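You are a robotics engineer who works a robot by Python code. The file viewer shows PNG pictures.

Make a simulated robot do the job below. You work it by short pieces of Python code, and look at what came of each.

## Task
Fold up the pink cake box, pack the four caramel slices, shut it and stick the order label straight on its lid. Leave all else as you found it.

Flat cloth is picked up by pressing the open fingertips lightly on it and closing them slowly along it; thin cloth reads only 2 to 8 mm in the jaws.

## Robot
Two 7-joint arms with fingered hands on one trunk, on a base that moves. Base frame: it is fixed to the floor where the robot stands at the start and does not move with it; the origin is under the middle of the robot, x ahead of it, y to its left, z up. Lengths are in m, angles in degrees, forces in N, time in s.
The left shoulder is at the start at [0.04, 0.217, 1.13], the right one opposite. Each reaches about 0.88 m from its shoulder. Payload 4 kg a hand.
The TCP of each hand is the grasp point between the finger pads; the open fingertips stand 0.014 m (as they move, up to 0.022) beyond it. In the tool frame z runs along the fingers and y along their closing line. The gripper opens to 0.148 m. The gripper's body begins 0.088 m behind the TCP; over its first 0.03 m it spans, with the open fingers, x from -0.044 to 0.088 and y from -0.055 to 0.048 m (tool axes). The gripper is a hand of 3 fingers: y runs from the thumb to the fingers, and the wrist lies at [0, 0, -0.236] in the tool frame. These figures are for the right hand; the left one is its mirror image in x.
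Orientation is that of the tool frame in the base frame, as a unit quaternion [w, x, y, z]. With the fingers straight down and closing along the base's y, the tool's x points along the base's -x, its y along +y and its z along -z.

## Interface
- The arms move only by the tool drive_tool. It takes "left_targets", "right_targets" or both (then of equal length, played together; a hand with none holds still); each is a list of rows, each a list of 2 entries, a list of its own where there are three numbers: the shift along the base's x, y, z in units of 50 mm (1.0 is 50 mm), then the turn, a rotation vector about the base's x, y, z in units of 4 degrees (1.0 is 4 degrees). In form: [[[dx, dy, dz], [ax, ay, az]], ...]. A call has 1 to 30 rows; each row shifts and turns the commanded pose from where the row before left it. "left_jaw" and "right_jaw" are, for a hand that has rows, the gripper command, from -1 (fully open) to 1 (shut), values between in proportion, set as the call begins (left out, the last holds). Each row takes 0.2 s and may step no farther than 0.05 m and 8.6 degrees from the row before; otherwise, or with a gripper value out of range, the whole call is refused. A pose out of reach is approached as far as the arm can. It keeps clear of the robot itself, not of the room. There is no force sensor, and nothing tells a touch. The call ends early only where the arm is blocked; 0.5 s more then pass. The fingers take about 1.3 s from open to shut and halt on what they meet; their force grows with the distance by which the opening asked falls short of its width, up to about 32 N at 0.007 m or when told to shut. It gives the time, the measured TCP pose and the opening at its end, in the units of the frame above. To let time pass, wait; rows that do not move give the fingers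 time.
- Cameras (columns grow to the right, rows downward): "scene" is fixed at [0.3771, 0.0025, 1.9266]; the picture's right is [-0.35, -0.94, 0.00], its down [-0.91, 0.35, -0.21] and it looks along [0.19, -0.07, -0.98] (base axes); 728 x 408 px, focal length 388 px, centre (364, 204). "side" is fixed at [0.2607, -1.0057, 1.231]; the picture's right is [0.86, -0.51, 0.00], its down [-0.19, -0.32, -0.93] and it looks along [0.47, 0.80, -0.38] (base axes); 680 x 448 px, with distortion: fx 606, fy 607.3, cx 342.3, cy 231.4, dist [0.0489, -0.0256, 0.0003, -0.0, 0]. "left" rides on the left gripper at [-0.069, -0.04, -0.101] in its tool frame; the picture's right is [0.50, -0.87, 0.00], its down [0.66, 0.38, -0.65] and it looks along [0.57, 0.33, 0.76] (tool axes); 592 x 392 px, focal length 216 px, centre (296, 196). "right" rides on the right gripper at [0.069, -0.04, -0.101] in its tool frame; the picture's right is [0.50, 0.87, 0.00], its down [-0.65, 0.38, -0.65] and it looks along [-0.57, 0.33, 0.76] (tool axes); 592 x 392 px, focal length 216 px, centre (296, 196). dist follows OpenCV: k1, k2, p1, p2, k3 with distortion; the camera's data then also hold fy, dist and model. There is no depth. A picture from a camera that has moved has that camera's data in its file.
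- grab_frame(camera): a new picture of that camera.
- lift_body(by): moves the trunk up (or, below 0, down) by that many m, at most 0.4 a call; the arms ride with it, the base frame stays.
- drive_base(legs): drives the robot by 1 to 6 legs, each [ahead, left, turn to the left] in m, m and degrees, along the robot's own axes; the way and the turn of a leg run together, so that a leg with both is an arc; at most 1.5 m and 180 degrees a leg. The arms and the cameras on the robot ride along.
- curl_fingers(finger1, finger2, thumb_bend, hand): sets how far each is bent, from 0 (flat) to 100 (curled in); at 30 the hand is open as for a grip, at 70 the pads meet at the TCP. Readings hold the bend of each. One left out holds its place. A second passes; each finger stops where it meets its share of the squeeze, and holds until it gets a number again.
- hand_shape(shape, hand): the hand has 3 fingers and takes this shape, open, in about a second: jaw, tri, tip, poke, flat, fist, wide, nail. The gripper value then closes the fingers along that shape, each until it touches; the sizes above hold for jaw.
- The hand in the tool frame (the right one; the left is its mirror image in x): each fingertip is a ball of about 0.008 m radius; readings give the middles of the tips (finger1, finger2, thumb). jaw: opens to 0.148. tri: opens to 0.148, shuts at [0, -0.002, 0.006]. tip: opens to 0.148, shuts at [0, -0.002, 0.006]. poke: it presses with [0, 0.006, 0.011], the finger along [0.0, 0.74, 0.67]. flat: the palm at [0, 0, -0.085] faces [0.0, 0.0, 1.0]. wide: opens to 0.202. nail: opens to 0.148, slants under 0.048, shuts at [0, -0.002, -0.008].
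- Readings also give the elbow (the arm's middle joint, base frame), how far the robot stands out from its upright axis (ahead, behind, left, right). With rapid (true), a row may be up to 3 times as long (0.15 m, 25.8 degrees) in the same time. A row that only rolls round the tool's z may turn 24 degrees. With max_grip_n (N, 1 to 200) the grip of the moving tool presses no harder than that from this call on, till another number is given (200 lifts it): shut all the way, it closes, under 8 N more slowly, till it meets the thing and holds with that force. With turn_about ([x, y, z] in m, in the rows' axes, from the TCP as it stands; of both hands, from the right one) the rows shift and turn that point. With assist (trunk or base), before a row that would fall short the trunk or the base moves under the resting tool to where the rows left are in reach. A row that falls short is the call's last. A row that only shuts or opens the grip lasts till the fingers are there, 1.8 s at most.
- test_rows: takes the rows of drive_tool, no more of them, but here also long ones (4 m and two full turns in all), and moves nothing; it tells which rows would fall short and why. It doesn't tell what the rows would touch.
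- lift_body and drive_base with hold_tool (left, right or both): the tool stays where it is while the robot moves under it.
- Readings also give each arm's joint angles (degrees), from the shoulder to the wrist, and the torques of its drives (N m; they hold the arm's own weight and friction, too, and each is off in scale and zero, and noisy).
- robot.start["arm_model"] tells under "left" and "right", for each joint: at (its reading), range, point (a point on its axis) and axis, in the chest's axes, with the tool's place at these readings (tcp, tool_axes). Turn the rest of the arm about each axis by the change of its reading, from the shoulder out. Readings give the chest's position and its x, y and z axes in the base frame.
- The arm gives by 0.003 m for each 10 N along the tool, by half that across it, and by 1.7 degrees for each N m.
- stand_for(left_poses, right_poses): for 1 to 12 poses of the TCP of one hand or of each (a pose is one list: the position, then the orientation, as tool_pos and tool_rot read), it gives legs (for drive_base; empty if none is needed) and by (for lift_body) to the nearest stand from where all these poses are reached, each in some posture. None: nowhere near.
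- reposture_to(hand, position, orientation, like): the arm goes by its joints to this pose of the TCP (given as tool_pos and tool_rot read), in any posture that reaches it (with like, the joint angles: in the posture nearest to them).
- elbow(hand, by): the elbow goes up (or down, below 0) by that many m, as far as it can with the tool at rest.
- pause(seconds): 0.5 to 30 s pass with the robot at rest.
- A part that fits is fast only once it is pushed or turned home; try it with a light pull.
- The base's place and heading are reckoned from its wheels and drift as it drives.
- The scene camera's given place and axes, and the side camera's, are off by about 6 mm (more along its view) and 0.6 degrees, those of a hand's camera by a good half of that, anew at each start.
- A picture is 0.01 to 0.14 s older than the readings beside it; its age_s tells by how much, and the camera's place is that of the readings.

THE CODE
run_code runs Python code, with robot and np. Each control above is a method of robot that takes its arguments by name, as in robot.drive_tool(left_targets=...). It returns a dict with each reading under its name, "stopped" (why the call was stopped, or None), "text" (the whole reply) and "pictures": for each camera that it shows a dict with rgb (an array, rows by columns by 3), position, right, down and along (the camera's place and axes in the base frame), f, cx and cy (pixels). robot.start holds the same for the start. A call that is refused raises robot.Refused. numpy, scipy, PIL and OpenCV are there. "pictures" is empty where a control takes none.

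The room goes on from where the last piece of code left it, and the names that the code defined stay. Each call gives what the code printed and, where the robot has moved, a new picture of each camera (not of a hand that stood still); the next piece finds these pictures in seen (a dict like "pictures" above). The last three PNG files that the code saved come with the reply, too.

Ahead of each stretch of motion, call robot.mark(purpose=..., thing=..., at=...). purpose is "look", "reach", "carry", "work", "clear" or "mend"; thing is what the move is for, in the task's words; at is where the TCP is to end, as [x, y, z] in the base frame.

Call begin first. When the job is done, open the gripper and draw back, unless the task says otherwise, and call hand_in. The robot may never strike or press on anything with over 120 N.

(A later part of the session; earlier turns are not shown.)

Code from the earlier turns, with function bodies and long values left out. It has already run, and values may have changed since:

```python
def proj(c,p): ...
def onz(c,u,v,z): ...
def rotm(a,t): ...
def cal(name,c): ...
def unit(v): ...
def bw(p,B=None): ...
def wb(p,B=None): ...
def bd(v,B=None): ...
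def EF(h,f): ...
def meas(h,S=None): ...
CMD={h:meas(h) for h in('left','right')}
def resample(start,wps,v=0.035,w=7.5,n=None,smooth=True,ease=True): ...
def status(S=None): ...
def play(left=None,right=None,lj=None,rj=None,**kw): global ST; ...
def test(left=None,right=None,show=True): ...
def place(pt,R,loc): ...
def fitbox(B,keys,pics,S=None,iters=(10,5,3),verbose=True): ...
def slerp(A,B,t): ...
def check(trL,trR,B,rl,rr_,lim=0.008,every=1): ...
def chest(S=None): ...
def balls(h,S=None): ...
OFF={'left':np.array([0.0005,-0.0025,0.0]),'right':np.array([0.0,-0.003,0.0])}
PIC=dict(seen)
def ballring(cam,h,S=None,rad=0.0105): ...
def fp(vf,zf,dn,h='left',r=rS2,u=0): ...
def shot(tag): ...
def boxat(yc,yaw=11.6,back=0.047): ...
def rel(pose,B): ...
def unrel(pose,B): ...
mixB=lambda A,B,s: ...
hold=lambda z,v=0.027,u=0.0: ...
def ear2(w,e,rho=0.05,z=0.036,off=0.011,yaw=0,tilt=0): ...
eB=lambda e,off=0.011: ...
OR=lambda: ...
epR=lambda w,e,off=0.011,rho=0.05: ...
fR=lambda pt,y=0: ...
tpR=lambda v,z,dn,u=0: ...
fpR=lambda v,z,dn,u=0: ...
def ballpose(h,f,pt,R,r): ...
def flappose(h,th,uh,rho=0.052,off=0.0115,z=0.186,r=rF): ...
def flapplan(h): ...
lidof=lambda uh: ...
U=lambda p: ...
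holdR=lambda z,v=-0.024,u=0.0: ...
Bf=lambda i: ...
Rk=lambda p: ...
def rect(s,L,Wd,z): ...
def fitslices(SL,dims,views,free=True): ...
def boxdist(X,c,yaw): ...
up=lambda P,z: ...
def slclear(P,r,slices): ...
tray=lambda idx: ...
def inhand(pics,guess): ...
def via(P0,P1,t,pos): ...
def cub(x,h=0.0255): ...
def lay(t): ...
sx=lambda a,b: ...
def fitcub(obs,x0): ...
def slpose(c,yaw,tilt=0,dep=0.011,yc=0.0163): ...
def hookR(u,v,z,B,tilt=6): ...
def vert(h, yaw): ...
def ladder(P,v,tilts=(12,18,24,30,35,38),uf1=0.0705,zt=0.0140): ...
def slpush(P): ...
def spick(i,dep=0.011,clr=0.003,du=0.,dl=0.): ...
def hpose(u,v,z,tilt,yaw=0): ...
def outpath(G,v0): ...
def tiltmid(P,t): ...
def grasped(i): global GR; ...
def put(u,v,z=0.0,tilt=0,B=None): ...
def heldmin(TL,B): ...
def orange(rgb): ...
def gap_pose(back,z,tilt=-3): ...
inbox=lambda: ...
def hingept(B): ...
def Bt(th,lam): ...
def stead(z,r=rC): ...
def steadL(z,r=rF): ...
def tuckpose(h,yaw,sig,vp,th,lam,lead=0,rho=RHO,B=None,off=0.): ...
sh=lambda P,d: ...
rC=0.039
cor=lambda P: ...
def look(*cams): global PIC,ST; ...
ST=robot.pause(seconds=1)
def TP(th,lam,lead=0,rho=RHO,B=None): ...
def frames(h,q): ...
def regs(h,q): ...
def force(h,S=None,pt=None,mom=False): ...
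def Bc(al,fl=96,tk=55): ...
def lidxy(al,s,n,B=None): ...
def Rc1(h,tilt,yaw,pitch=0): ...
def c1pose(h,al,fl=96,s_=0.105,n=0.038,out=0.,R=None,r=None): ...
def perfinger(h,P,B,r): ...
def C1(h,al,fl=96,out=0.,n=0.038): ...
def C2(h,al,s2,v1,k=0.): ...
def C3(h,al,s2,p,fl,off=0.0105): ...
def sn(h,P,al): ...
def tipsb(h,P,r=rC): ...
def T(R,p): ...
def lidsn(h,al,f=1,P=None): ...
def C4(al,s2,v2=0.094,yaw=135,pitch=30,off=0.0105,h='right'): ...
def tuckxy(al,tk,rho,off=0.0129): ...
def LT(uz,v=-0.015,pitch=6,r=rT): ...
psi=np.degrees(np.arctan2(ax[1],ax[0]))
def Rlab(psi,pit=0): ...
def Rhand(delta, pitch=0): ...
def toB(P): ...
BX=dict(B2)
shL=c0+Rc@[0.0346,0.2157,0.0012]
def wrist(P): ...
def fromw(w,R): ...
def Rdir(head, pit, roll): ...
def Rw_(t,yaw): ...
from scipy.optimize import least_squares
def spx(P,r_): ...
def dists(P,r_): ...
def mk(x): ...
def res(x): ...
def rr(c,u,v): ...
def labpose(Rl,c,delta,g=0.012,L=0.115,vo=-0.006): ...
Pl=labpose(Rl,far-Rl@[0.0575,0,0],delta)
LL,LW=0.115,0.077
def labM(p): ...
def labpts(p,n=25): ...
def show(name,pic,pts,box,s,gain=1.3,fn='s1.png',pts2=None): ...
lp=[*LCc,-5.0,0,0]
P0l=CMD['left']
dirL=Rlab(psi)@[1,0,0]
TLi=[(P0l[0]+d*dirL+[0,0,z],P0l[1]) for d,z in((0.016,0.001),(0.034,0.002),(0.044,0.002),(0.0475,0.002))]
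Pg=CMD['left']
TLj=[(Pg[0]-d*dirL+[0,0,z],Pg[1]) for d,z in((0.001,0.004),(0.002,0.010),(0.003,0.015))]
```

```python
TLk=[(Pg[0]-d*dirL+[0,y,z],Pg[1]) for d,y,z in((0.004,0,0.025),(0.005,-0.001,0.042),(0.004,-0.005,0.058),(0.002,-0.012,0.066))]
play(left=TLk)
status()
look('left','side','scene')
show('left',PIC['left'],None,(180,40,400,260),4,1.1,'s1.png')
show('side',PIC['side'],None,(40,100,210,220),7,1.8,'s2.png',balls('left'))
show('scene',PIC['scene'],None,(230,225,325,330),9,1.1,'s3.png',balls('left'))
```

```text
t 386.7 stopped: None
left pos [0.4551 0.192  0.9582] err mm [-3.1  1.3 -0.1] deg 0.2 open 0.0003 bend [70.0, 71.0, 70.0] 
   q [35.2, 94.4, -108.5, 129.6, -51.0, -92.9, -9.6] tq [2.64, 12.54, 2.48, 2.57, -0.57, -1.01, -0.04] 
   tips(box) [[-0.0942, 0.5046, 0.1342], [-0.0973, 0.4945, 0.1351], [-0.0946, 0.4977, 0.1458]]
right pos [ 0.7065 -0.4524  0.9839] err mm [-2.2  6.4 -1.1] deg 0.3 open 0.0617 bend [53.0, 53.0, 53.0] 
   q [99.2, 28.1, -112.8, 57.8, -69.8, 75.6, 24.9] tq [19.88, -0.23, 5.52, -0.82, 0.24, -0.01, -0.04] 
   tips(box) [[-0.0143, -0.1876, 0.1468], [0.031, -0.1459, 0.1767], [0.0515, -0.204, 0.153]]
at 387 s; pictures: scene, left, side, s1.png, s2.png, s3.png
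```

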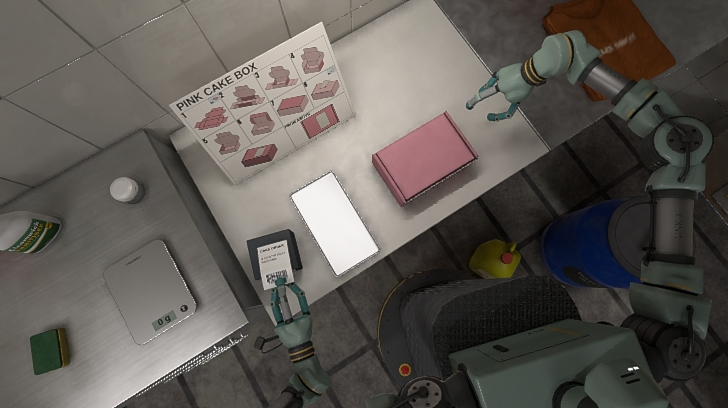

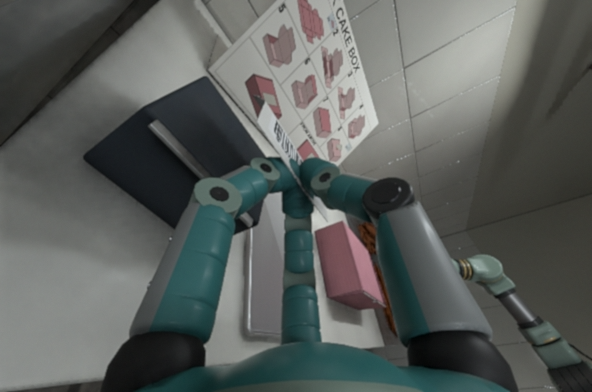

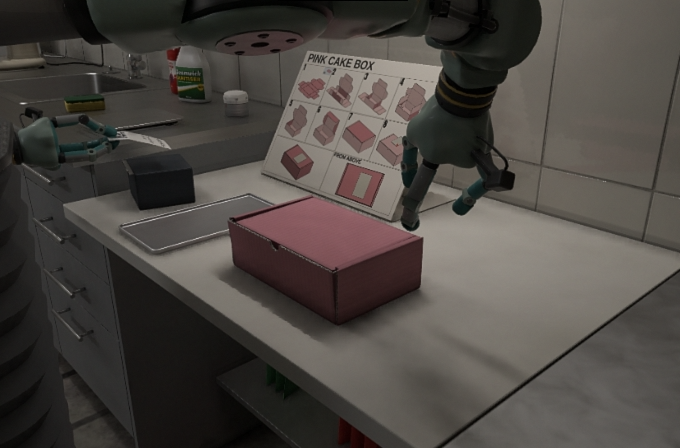

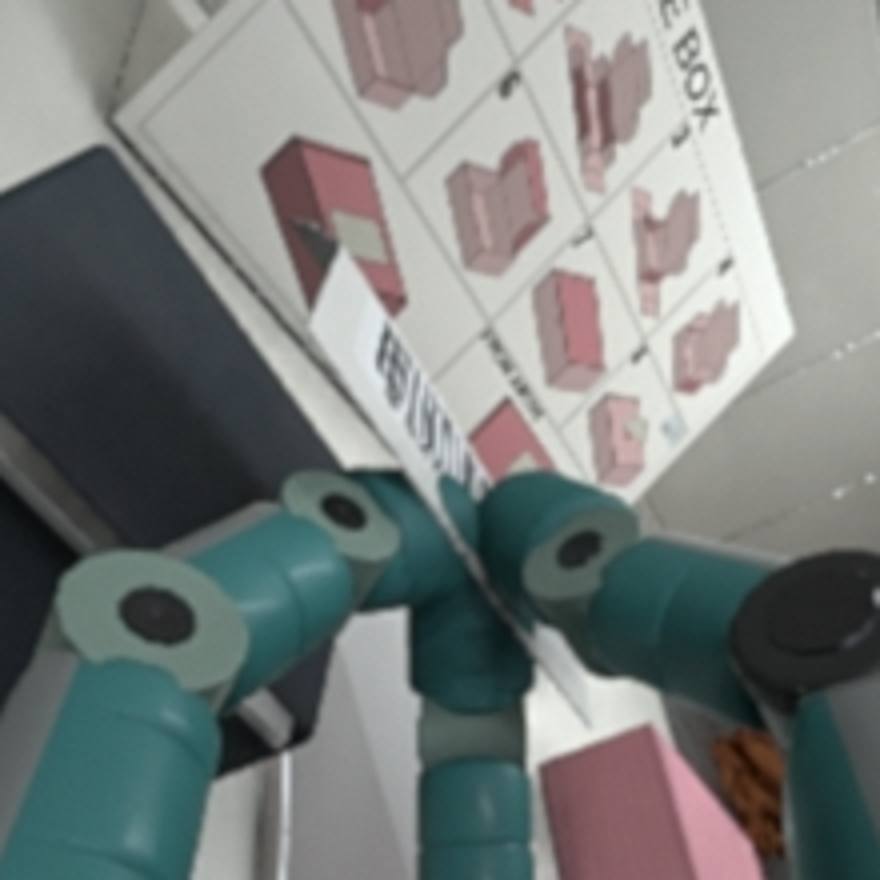

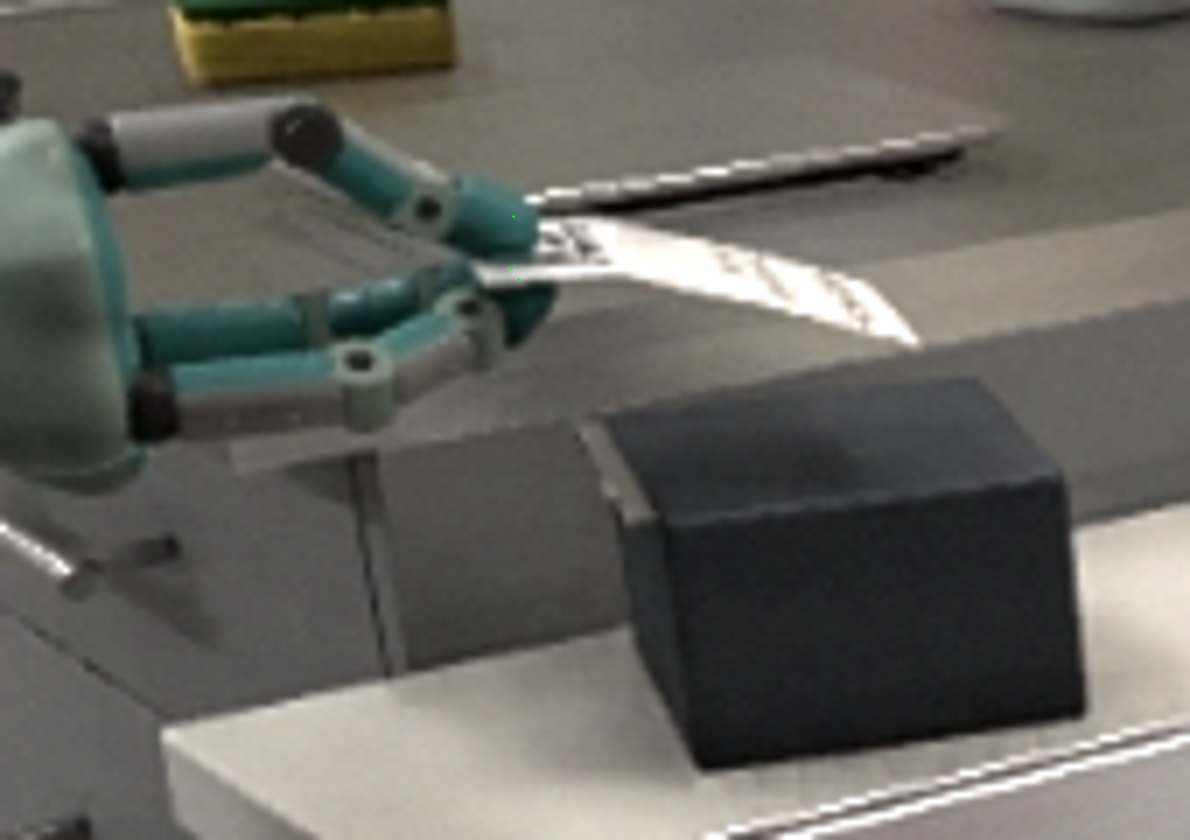

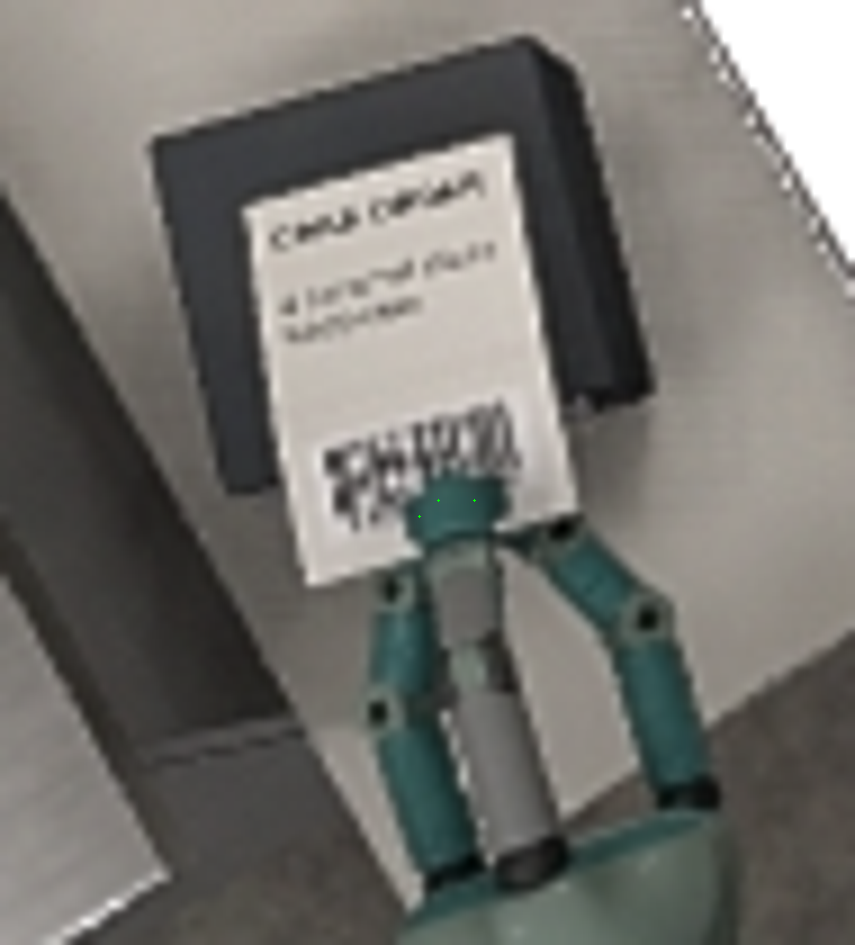

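```python
look('scene','side','right')
B2=fitbox(dict(BX),['x','y','yaw'],PIC,ST,(4,3,2));BX=dict(B2)
# label in the tool frame, from the grasp
Rrel=Rlab(psi).T@Pg[1]   # tool axes in the frame of the held strip
pin=np.array([0,-0.003,0.007]);ZL=0.0785
def hold(u,v,h,pit=15,dyaw=0):
    return place(bw([u,v,ZL+h])+bd(OFF['left']),Rlab(BX['yaw']+dyaw,pit)@Rrel,pin)
Ph=hold(-0.034,-0.005,0.068)
C0=CMD['left']
W=[fromw([0.295,0.11,0.965],slerp(C0[1],Ph[1],0.1)),fromw([0.362,-0.03,0.99],slerp(C0[1],Ph[1],0.35)),fromw([0.385,-0.19,1.03],slerp(C0[1],Ph[1],0.75)),Ph]
TLm=resample(C0,W,v=0.038)
c0,Rc=chest()
for P in TLm: print(P[0].round(3),round(np.linalg.norm(wrist(P)-shL),3),(dists(P,0.02)*1000).round(0))
_=test(left=TLm+[hold(-0.045,-0.005,0.030),hold(-0.075,-0.005,0.035)])
```

```text
{'x': (0.6511, 0.0002), 'y': (-0.2794, 0.0003), 'yaw': (11.5, 0.1)} [296, 260, 194] med 0.60
[0.474 0.173 0.958] 0.335 [313.  41.  32.  95.  85. 151. 104.]
[0.495 0.15  0.959] 0.326 [284.  36.  28.  81. 106. 128. 102.]
[0.518 0.123 0.959] 0.319 [251.  30.  29.  74. 127. 106. 102.]
[0.538 0.094 0.96 ] 0.312 [218.  33.  40.  75. 156.  83. 105.]
[0.555 0.063 0.962] 0.307 [185.  50.  63.  78. 188.  60. 109.]
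[0.572 0.032 0.965] 0.305 [152.  75.  90.  81. 222.  42. 112.]
[ 0.587 -0.     0.967] 0.308 [119. 104. 120.  84. 256.  28. 116.]
[ 0.597 -0.033  0.971] 0.311 [ 88. 136. 153.  89. 292.  18. 120.]
[ 0.603 -0.068  0.975] 0.316 [ 62. 171. 188.  94. 330.  12. 125.]
[ 0.607 -0.103  0.979] 0.326 [ 48. 207. 224.  99. 369.  16. 131.]
[ 0.611 -0.138  0.981] 0.342 [ 50. 242. 261. 112. 407.  26. 134.]
[ 0.612 -0.173  0.98 ] 0.362 [ 49. 277. 296. 129. 442.  33. 134.]
[ 0.613 -0.208  0.976] 0.386 [ 46. 312. 330. 150. 476.  39. 131.]
[ 0.613 -0.244  0.972] 0.412 [ 42. 346. 365. 175. 511.  44. 127.]
[ 0.613 -0.274  0.968] 0.436 [ 39. 377. 396. 199. 541.  49. 123.]
[ 0.613 -0.295  0.965] 0.453 [ 36. 397. 416. 216. 561.  52. 121.]
every row is in reach
left fingertips at the last pose, as now bent (base frame): [[0.573, -0.293, 0.928], [0.576, -0.304, 0.928], [0.578, -0.299, 0.938]]
at 387 s; pictures: scene, side
```

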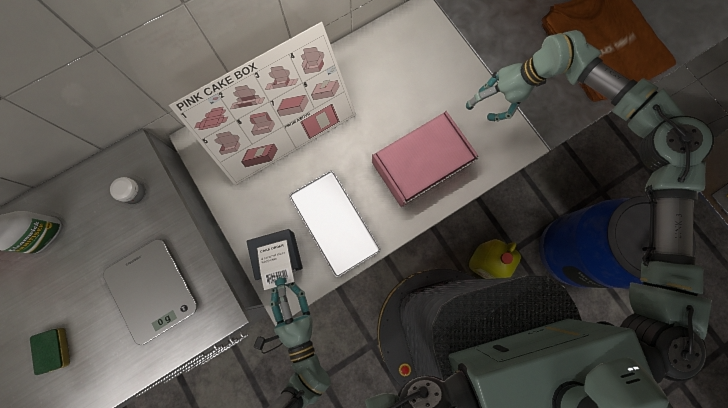

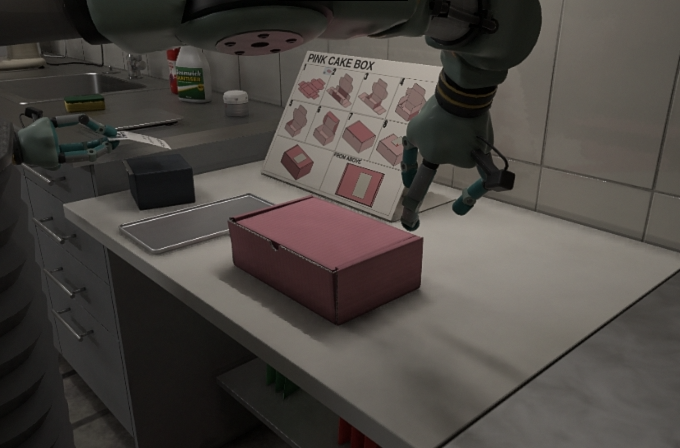

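```python
W=[fromw([0.30,0.11,0.968],slerp(C0[1],Ph[1],0.1)),fromw([0.372,-0.03,0.99],slerp(C0[1],Ph[1],0.35)),fromw([0.39,-0.19,1.03],slerp(C0[1],Ph[1],0.75)),Ph]
TLm=resample(C0,W,v=0.038)
robot.mark(purpose='carry',thing='order label to the middle of the lid',at=[float(x) for x in hold(-0.045,-0.005,0.030)[0]])
play(left=TLm)
status()
look()
def rectb(u0,u1,v0,v1,z,n=30):
    cs_=np.array([[u0,v0,z],[u1,v0,z],[u1,v1,z],[u0,v1,z]]);t=np.linspace(0,1,n)[:,None]
    return bw(np.concatenate([a+(b-a)*t for a,b in zip(cs_,np.roll(cs_,-1,0))]))
tg=rectb(-0.0565,0.0585,-0.0385,0.0385,ZL)
show('side',PIC['side'],tg,(220,140,440,300),5,1.6,'s2.png',balls('left'))
show('scene',PIC['scene'],tg,(360,100,490,230),8,1.1,'s3.png',rectb(-0.08,0.08,-0.1225,0.1225,0.08))
show('right',PIC['right'],tg,(240,100,480,280),5,1.1,'s1.png')
```

```text
t 390.4 stopped: None
left pos [ 0.6111 -0.2933  0.9666] err mm [-2.3  1.3  1.7] deg 0.5 open 0.0003 bend [70.0, 71.0, 70.0] 
   q [42.7, -1.4, -72.4, 104.7, 19.6, -145.8, -52.5] tq [13.85, -4.72, 3.83, 4.64, -0.6, -0.56, -0.08] 
   tips(box) [[-0.0381, 0.0009, 0.1414], [-0.0385, -0.009, 0.1425], [-0.0342, -0.0053, 0.1524]]
right pos [ 0.7071 -0.4545  0.9842] err mm [-1.6  4.3 -0.8] deg 0.2 open 0.0617 bend [53.0, 53.0, 53.0] 
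   q [99.4, 28.3, -112.9, 58.4, -69.9, 75.3, 25.4] tq [20.17, -0.21, 5.59, -1.34, 0.24, -0.05, -0.08] 
   tips(box) [[-0.0154, -0.1882, 0.1471], [0.0301, -0.1468, 0.1771], [0.0503, -0.2049, 0.1533]]
at 390 s; pictures: scene, left, side, s2.png, s3.png, s1.png
```

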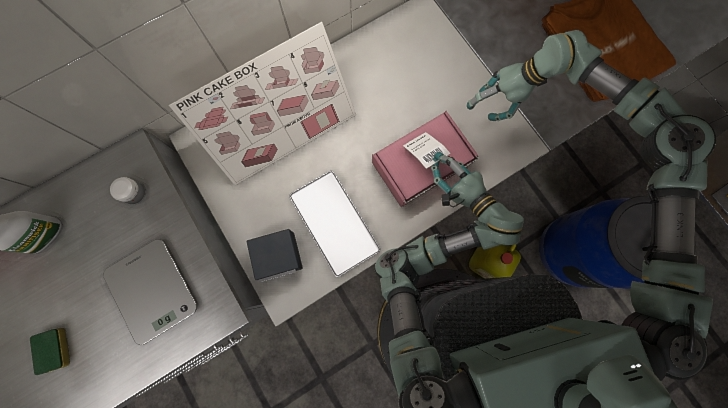

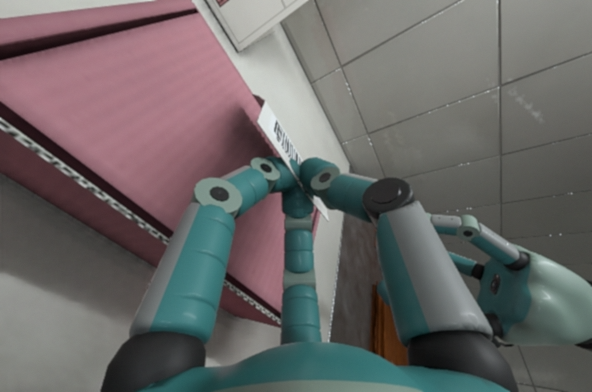

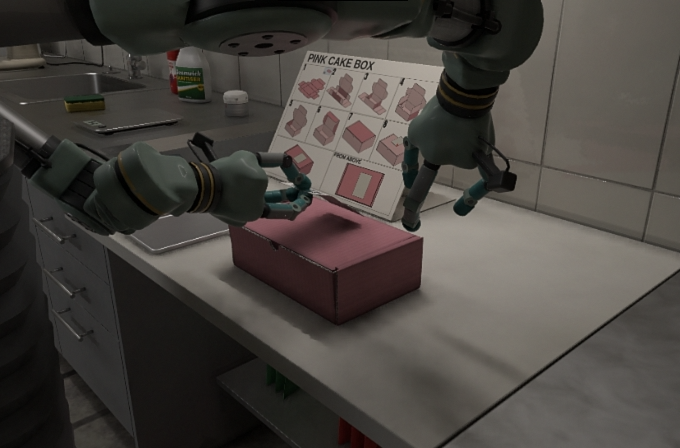

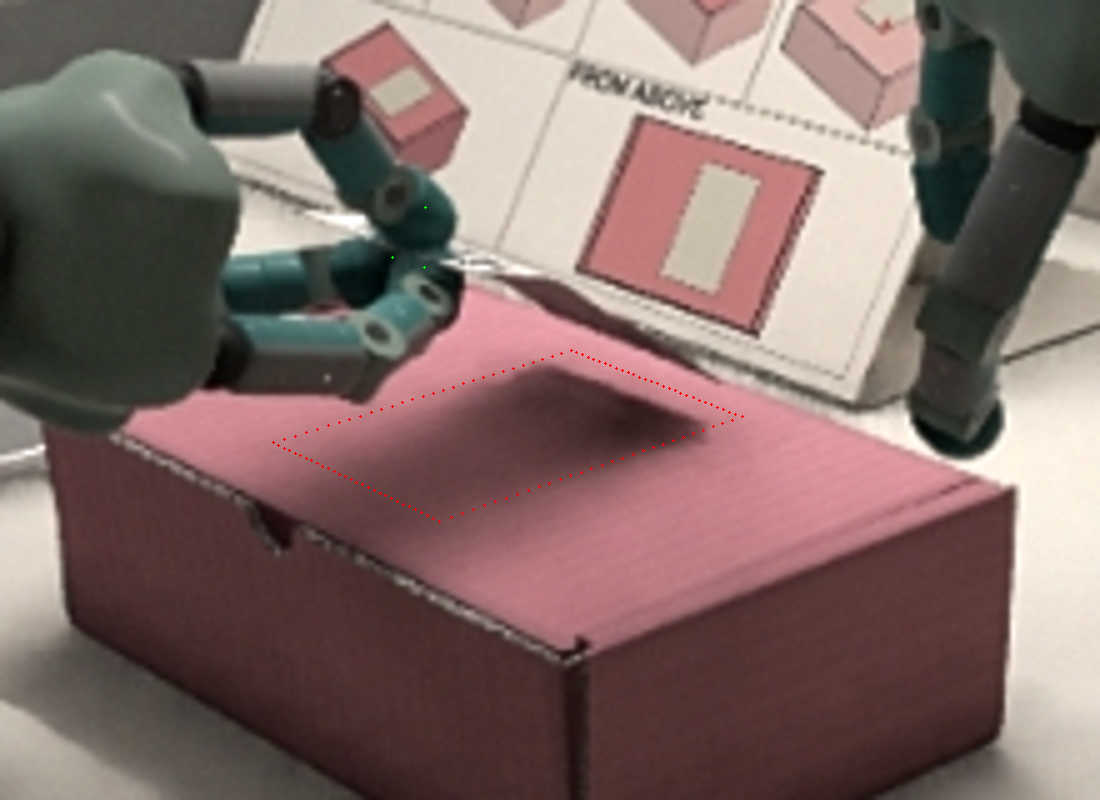

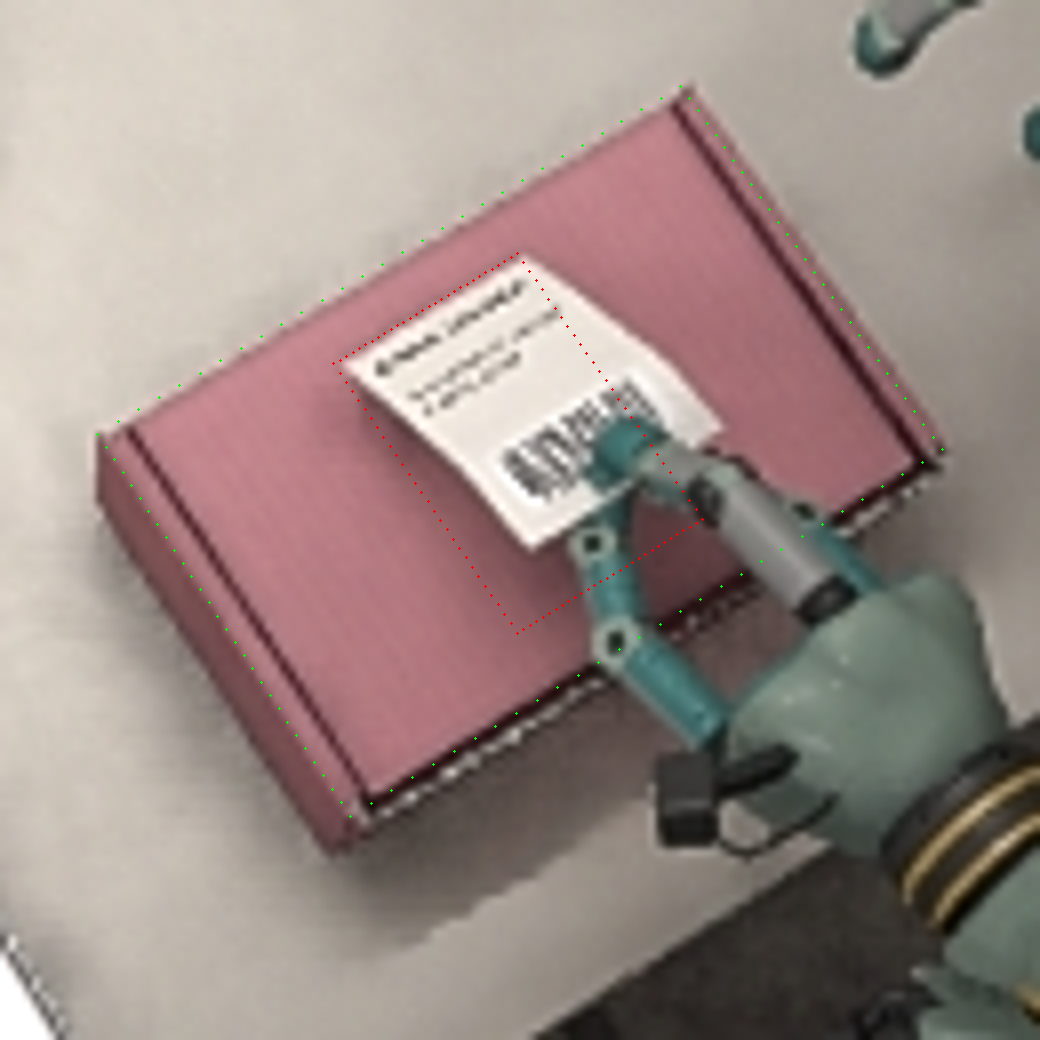

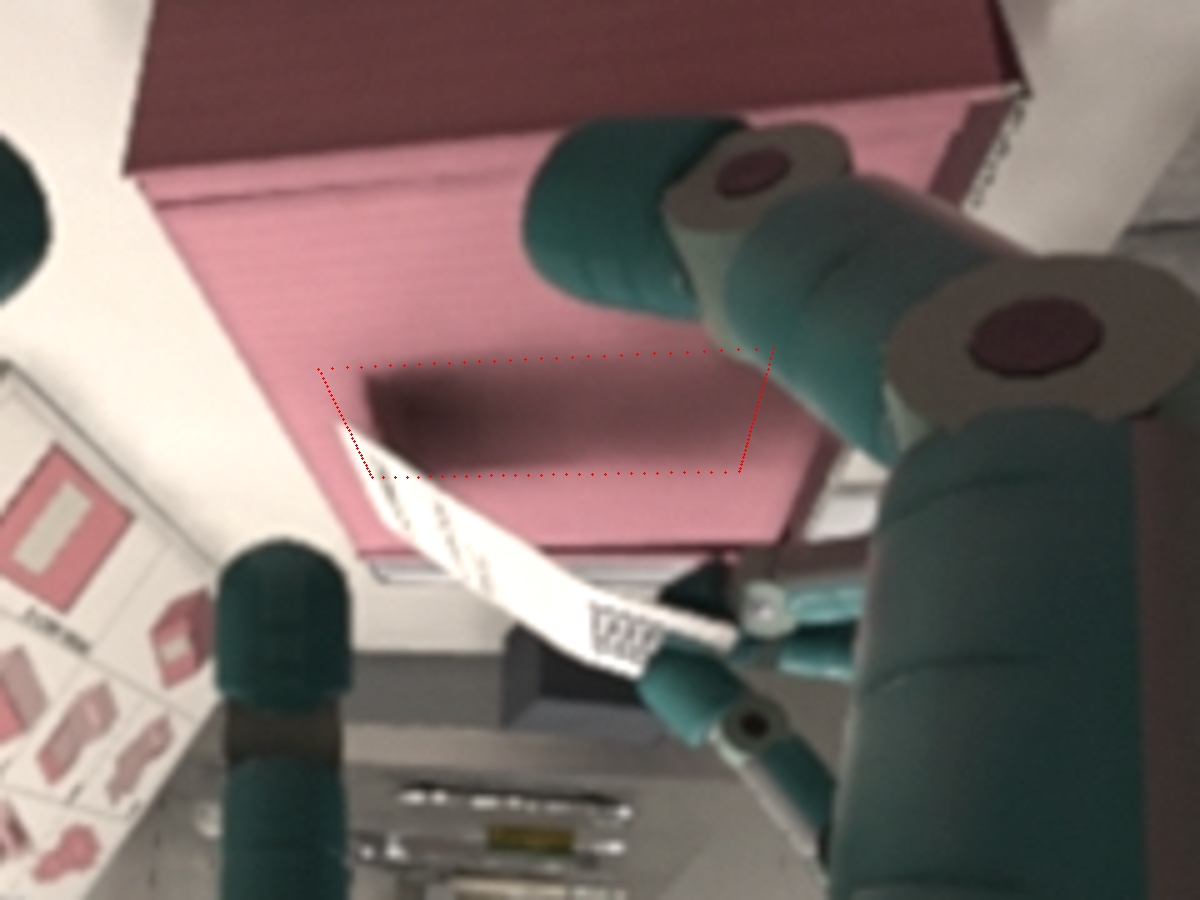

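```python
def chain(p):
    "corners (left,right) at the 4 cross lines, box frame"
    R=rotm([0,0,1],np.radians(p[3]));R1=R@rotm([0,1,0],np.radians(p[5]))@rotm([1,0,0],np.radians(p[4]));c=np.array(p[:3]);out=[]
    Rk=R1
    for k in range(4):
        out.append([c+Rk@[0,LW/2,0],c-Rk@[0,LW/2,0]])
        if k<3:
            Rk=R1@rotm([0,1,0],np.radians([0,p[6],p[6]+p[7]][k]));c=c+Rk@[LL/3,0,0]
    return np.array(out)
def chainpts(p,n=10):
    C=chain(p);o=[C[0,0],C[1,0],C[2,0],C[3,0],C[3,1],C[2,1],C[1,1],C[0,1]];t=np.linspace(0,1,n)[:,None]
    return bw(np.concatenate([a+(b-a)*t for a,b in zip(o,np.roll(o,-1,0))]))
CC={k:cal(k,PIC[k]) for k in PIC}
def px(o,s,u,v): return np.array([o[0]+u/s,o[1]+v/s])
obs=[('scene',3,0,px((360,100),8,343,362),1.5),('scene',3,1,px((360,100),8,527,256),1.5),('scene',0,1,px((360,100),8,723,428),1.5),('scene',0,0,px((360,100),8,531,551),1.5),
 ('right',3,1,px((240,100),5,335,421),1),('right',3,0,px((240,100),5,378,522),.5),('right',0,1,px((240,100),5,738,632),1),('right',1,1,px((240,100),5,592,588),.3),
 ('side',0,0,px((220,140),5,303,212),.5),('side',1,1,px((220,140),5,540,277),.3),('side',3,1,px((220,140),5,718,386),.3),
 ('left',0,0,np.array([257.5,123]),.4),('left',0,1,np.array([329.,221]),.4),('left',1,0,np.array([265.,101]),.3)]
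def rs_(p): 
    C=chain(p);return np.concatenate([w*(proj(CC[c],bw(C[k,s])[None])[0]-uv) for c,k,s,uv,w in obs]+[[0.2*(p[7]-5)]])
so=least_squares(rs_,[-0.043,0,0.148,0,0,15,17,5],x_scale=[.001]*3+[1]*5);lpb=so.x;print(lpb.round(4));print(so.fun.round(1));print(chain(lpb).round(4))
# lid edges by the scene camera
for nm,uv in(('BLout',(97,436)),('BRout',(692,88)),('gapBL',(128,430)),('gapFL',(368,803)),('gapBR',(675,105)),('gapFR',(922,462))):
    print(nm,wb(onz(CC['scene'],*px((360,100),8,*uv),0.82+0.079)).round(4))
show('scene',PIC['scene'],chainpts(lpb),(385,115,465,185),12,1.0,'s3.png')
show('right',PIC['right'],chainpts(lpb),(280,150,420,260),8,1.0,'s1.png')
print(wb(balls('left')).round(4))
```

```text
[-0.045   0.0012  0.15    0.5031  0.168  17.5886 16.1666  5.1526]
[-0.3  0.5 -0.1 -0.7  0.4 -0.8 -0.5 -0.9 -0.2 -0.4  0.9 -0.2  0.4  0.1 -1.3 -0.4 -1.1 -1.4  1.7 -0.2  0.5 -0.7 -0.8 -0.6 -0.3  1.9 -0.3 -0.2  0. ]
[[[-0.0453  0.0396  0.1501]
  [-0.0447 -0.0373  0.1499]]

 [[-0.0087  0.04    0.1385]
  [-0.0081 -0.037   0.1383]]

 [[ 0.0231  0.0403  0.1172]
  [ 0.0237 -0.0367  0.117 ]]

 [[ 0.053   0.0406  0.0931]
  [ 0.0536 -0.0364  0.0929]]]
BLout [0.0799 0.1229 0.079 ]
BRout [ 0.0776 -0.1259  0.079 ]
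gapBL [0.076  0.1126 0.079 ]
gapFL [-0.0792  0.1147  0.079 ]
gapBR [ 0.0755 -0.1171  0.079 ]
gapFR [-0.0797 -0.1143  0.079 ]
[[-0.0377  0.0035  0.1396]
 [-0.0379 -0.0112  0.1403]
 [-0.0325 -0.0052  0.1551]]
at 390 s; pictures: s3.png, s1.png
```

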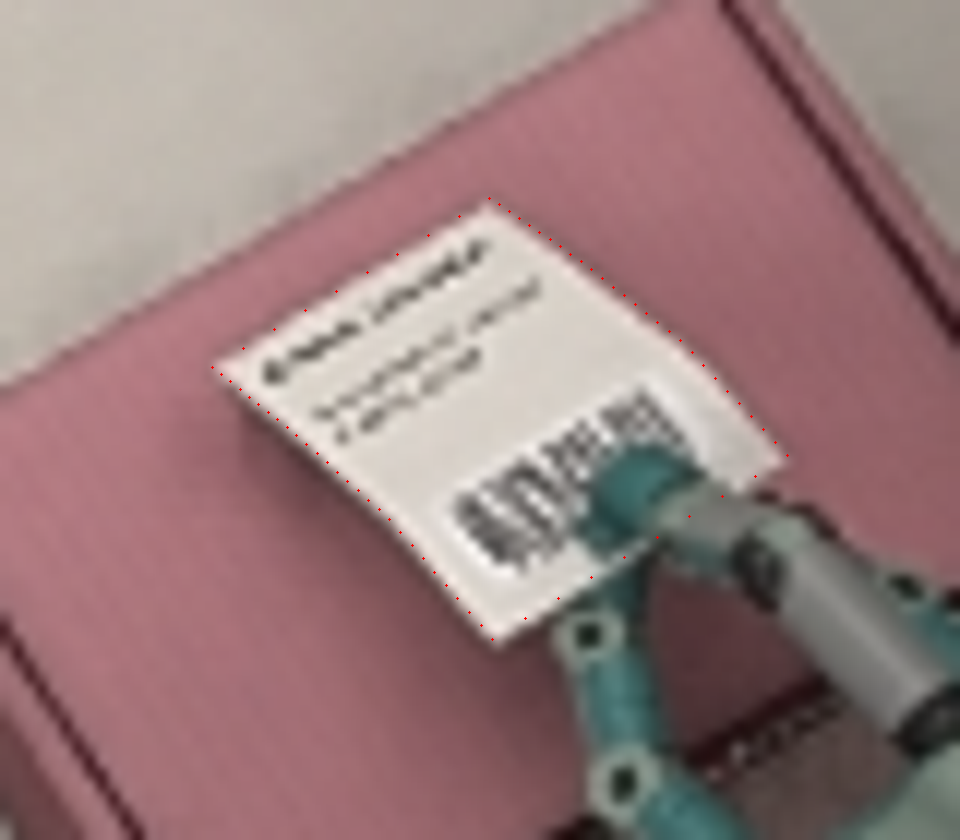

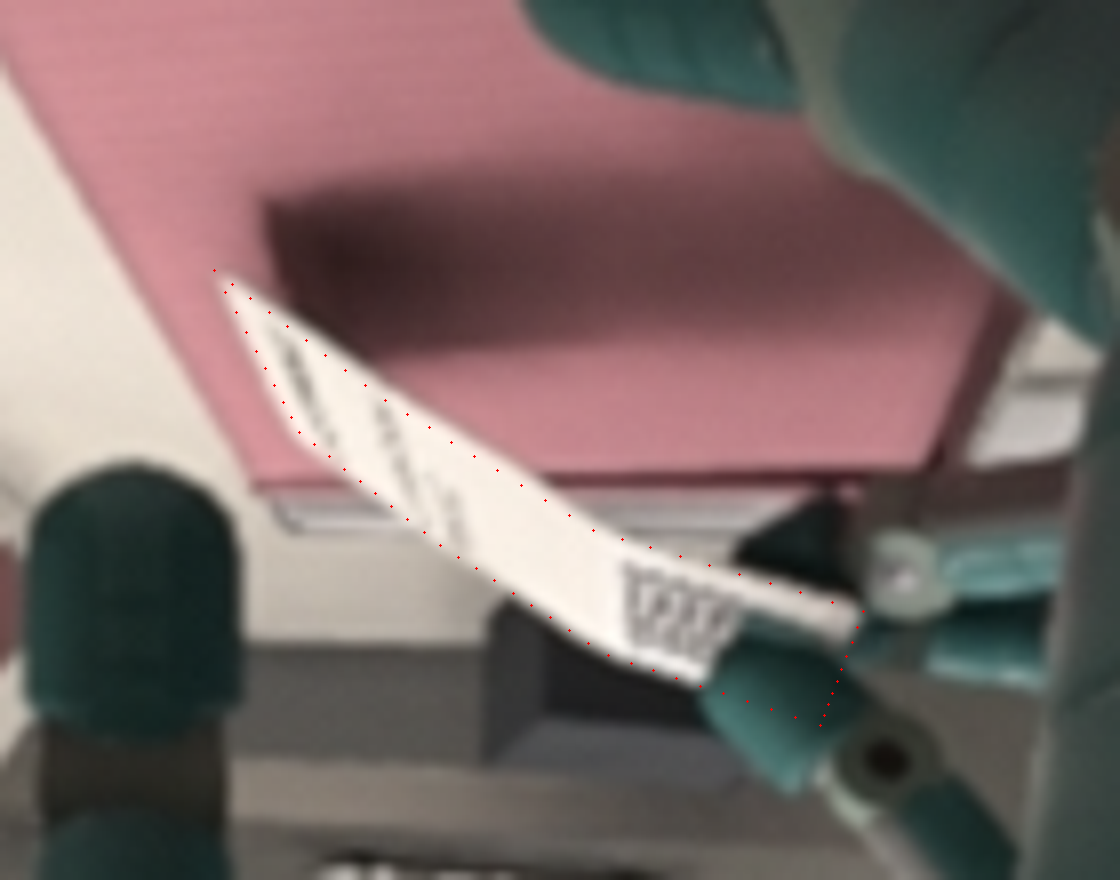

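```python
def hold2(du,dz): return hold(-0.034+du,-0.005-0.002,0.068+dz,15,-0.8)
TLn=[hold2(0.002,-0.005),hold2(0.003,-0.0135),hold2(-0.0035,-0.024),hold2(-0.0075,-0.033),hold2(-0.0085,-0.0365)]
Rp=Rc1('right',22,135,8)
tips=np.array([unit(EF('right',f))*0.011+[0,0,0.007] for f in('f1','f2','th')]);zz=(tips@Rp.T)[:,2];print(zz);low=tips[zz.argmin()]
def press(u,v,h,R=None): return place(bw(np.array([u,v,0.0795+0.009+h])+OFF['right']),Rp if R is None else R,low)
TRn=resample(CMD['right'],[press(0.040,-0.075,0.055)],n=5)
check(TLn,TRn,BX,0.011,lambda i:max(0.008,rC-0.01*i),0.012)
check([TLn[-1]],[press(0.040,0,-0.004)],BX,0.011,0.008,0.012)
_=test(left=TLn,right=TRn+[press(0.040,-0.02,0.04),press(0.040,0,-0.004)])
```

```text
[-0.009  -0.0021 -0.0082]
3 L {'F': 'f20 8', 'lid': 'f21 9', 'tuck': 'f21 10'} R {}
4 L {'F': 'f21 5', 'lid': 'f21 6', 'tuck': 'f21 7'} R {}
N 5 ik 0.0002 0.0001 [  42.   -1.  -77.  100.   18. -141.  -49.] [  97.   12. -114.   48.  -70.   78.   31.]
0 L {'F': 'f21 5', 'lid': 'f21 6', 'tuck': 'f21 7', 'other': 'th2 24'} R {'B': 'th2 9', 'lid': 'f12 -7'}
N 1 ik 0.0 0.0001 [  42.   -1.  -77.  100.   18. -141.  -49.] [  92.    6. -114.   51.  -72.   68.   41.]
every row is in reach
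left fingertips at the last pose, as now bent (base frame): [[0.605, -0.289, 0.924], [0.608, -0.299, 0.924], [0.611, -0.295, 0.935]]
right fingertips at the last pose, as now bent (base frame): [[0.667, -0.284, 0.898], [0.702, -0.231, 0.923], [0.734, -0.287, 0.901]]
at 390 s; pictures: scene, side
```

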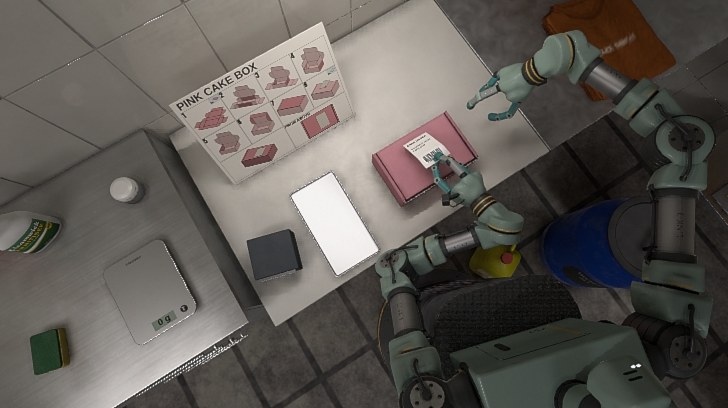

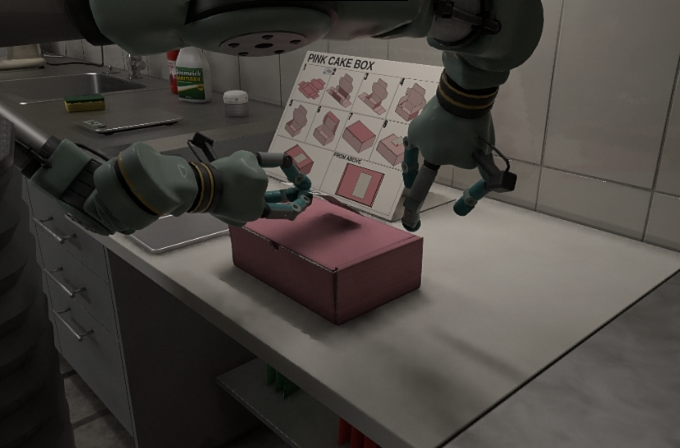

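```python
TRn=resample(CMD['right'],[press(0.029,-0.075,0.050)],n=5)
robot.mark(purpose='carry',thing='order label onto the lid',at=[float(x) for x in TLn[-1][0]])
play(left=TLn,right=TRn,rj=1,max_grip_n=15)
status()
look()
tg=rectb(-0.0585,0.0565,-0.0395,0.0375,0.079)
show('side',PIC['side'],tg,(220,140,440,300),5,1.6,'s2.png',balls('right'))
show('scene',PIC['scene'],tg,(360,100,490,230),8,1.1,'s3.png')
show('right',PIC['right'],tg,(200,60,480,280),4,1.1,'s1.png')
print(wb(balls('right')).round(4))
```

```text
t 392.9 stopped: None
Traceback (most recent call last):
  File "code271", line 4, in <module>
    status()
    ~~~~~~^^
  File "code11", line 40, in status
    p,R=meas(h,S);print(h,'pos',p,'err mm',np.round((p-CMD[h][0])*1000,1),'deg %.1f'%ang(R,CMD[h][1]),'open',S[h+'_opening'],'bend',S[h+'_bend'],'\n   q',S[h+'_joint angles'],'tq',S[h+'_joint torques'],'\n   tips(box)',np.round(wb(tips(S,h)),4).tolist())
                                                                                                                                                                                                                                       ~~~~^^^^^
TypeError: 'numpy.ndarray' object is not callable
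at 393 s; pictures: scene, right, left, side
```

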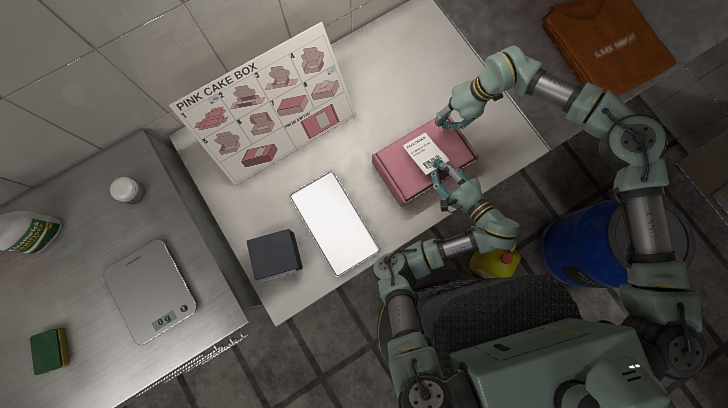

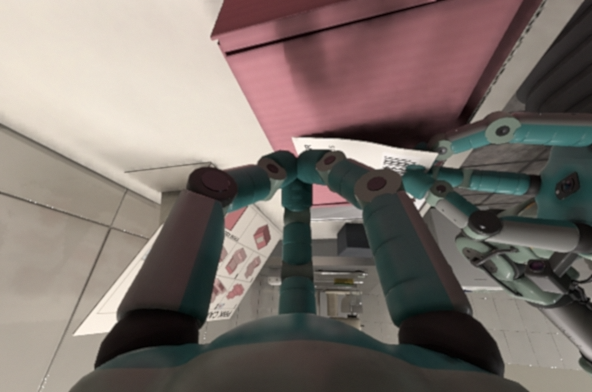

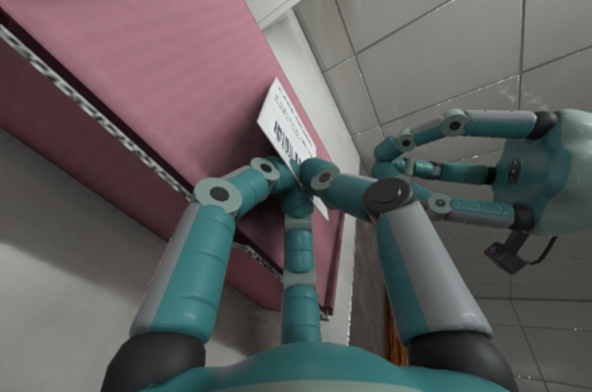

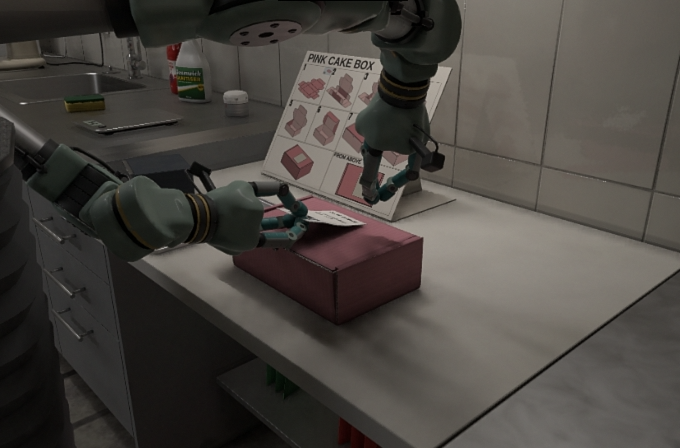

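```python
def tips(S,h):
    p,R=meas(h,S);return p+np.array(S[h+'_fingertips'])@R.T
status()
look()
tg=rectb(-0.0585,0.0565,-0.0395,0.0375,0.079)
show('side',PIC['side'],tg,(220,140,440,300),5,1.6,'s2.png',balls('right'))
show('scene',PIC['scene'],tg,(360,100,490,230),8,1.1,'s3.png')
show('right',PIC['right'],tg,(200,20,500,240),4,1.1,'s1.png')
print(wb(balls('right')).round(4))
```

```text
t 392.9 stopped: None
left pos [ 0.6043 -0.296   0.9296] err mm [-1.1  2.1  1.2] deg 0.3 open 0.0003 bend [70.0, 71.0, 70.0] 
   q [41.6, -0.2, -77.2, 101.7, 18.4, -143.2, -48.0] tq [12.98, -4.28, 3.69, 4.6, -0.69, -0.83, -0.05] 
   tips(box) [[-0.0452, -0.0004, 0.1044], [-0.0458, -0.0104, 0.1055], [-0.0414, -0.0067, 0.1154]]
right pos [ 0.703  -0.3444  0.9672] err mm [-3.5  4.6 -0.3] deg 0.2 open 0.0 bend [70.0, 70.0, 70.0] 
   q [98.7, 15.4, -113.8, 56.9, -71.9, 74.0, 36.9] tq [20.92, 0.81, 5.28, -1.48, 0.16, 0.06, -0.06] 
   tips(box) [[0.0327, -0.0733, 0.1399], [0.0403, -0.0658, 0.1446], [0.0437, -0.0768, 0.1403]]
[[ 0.03   -0.0736  0.1383]
 [ 0.0411 -0.0628  0.1449]
 [ 0.0459 -0.0785  0.1388]]
at 393 s; pictures: s2.png, s3.png, s1.png
```

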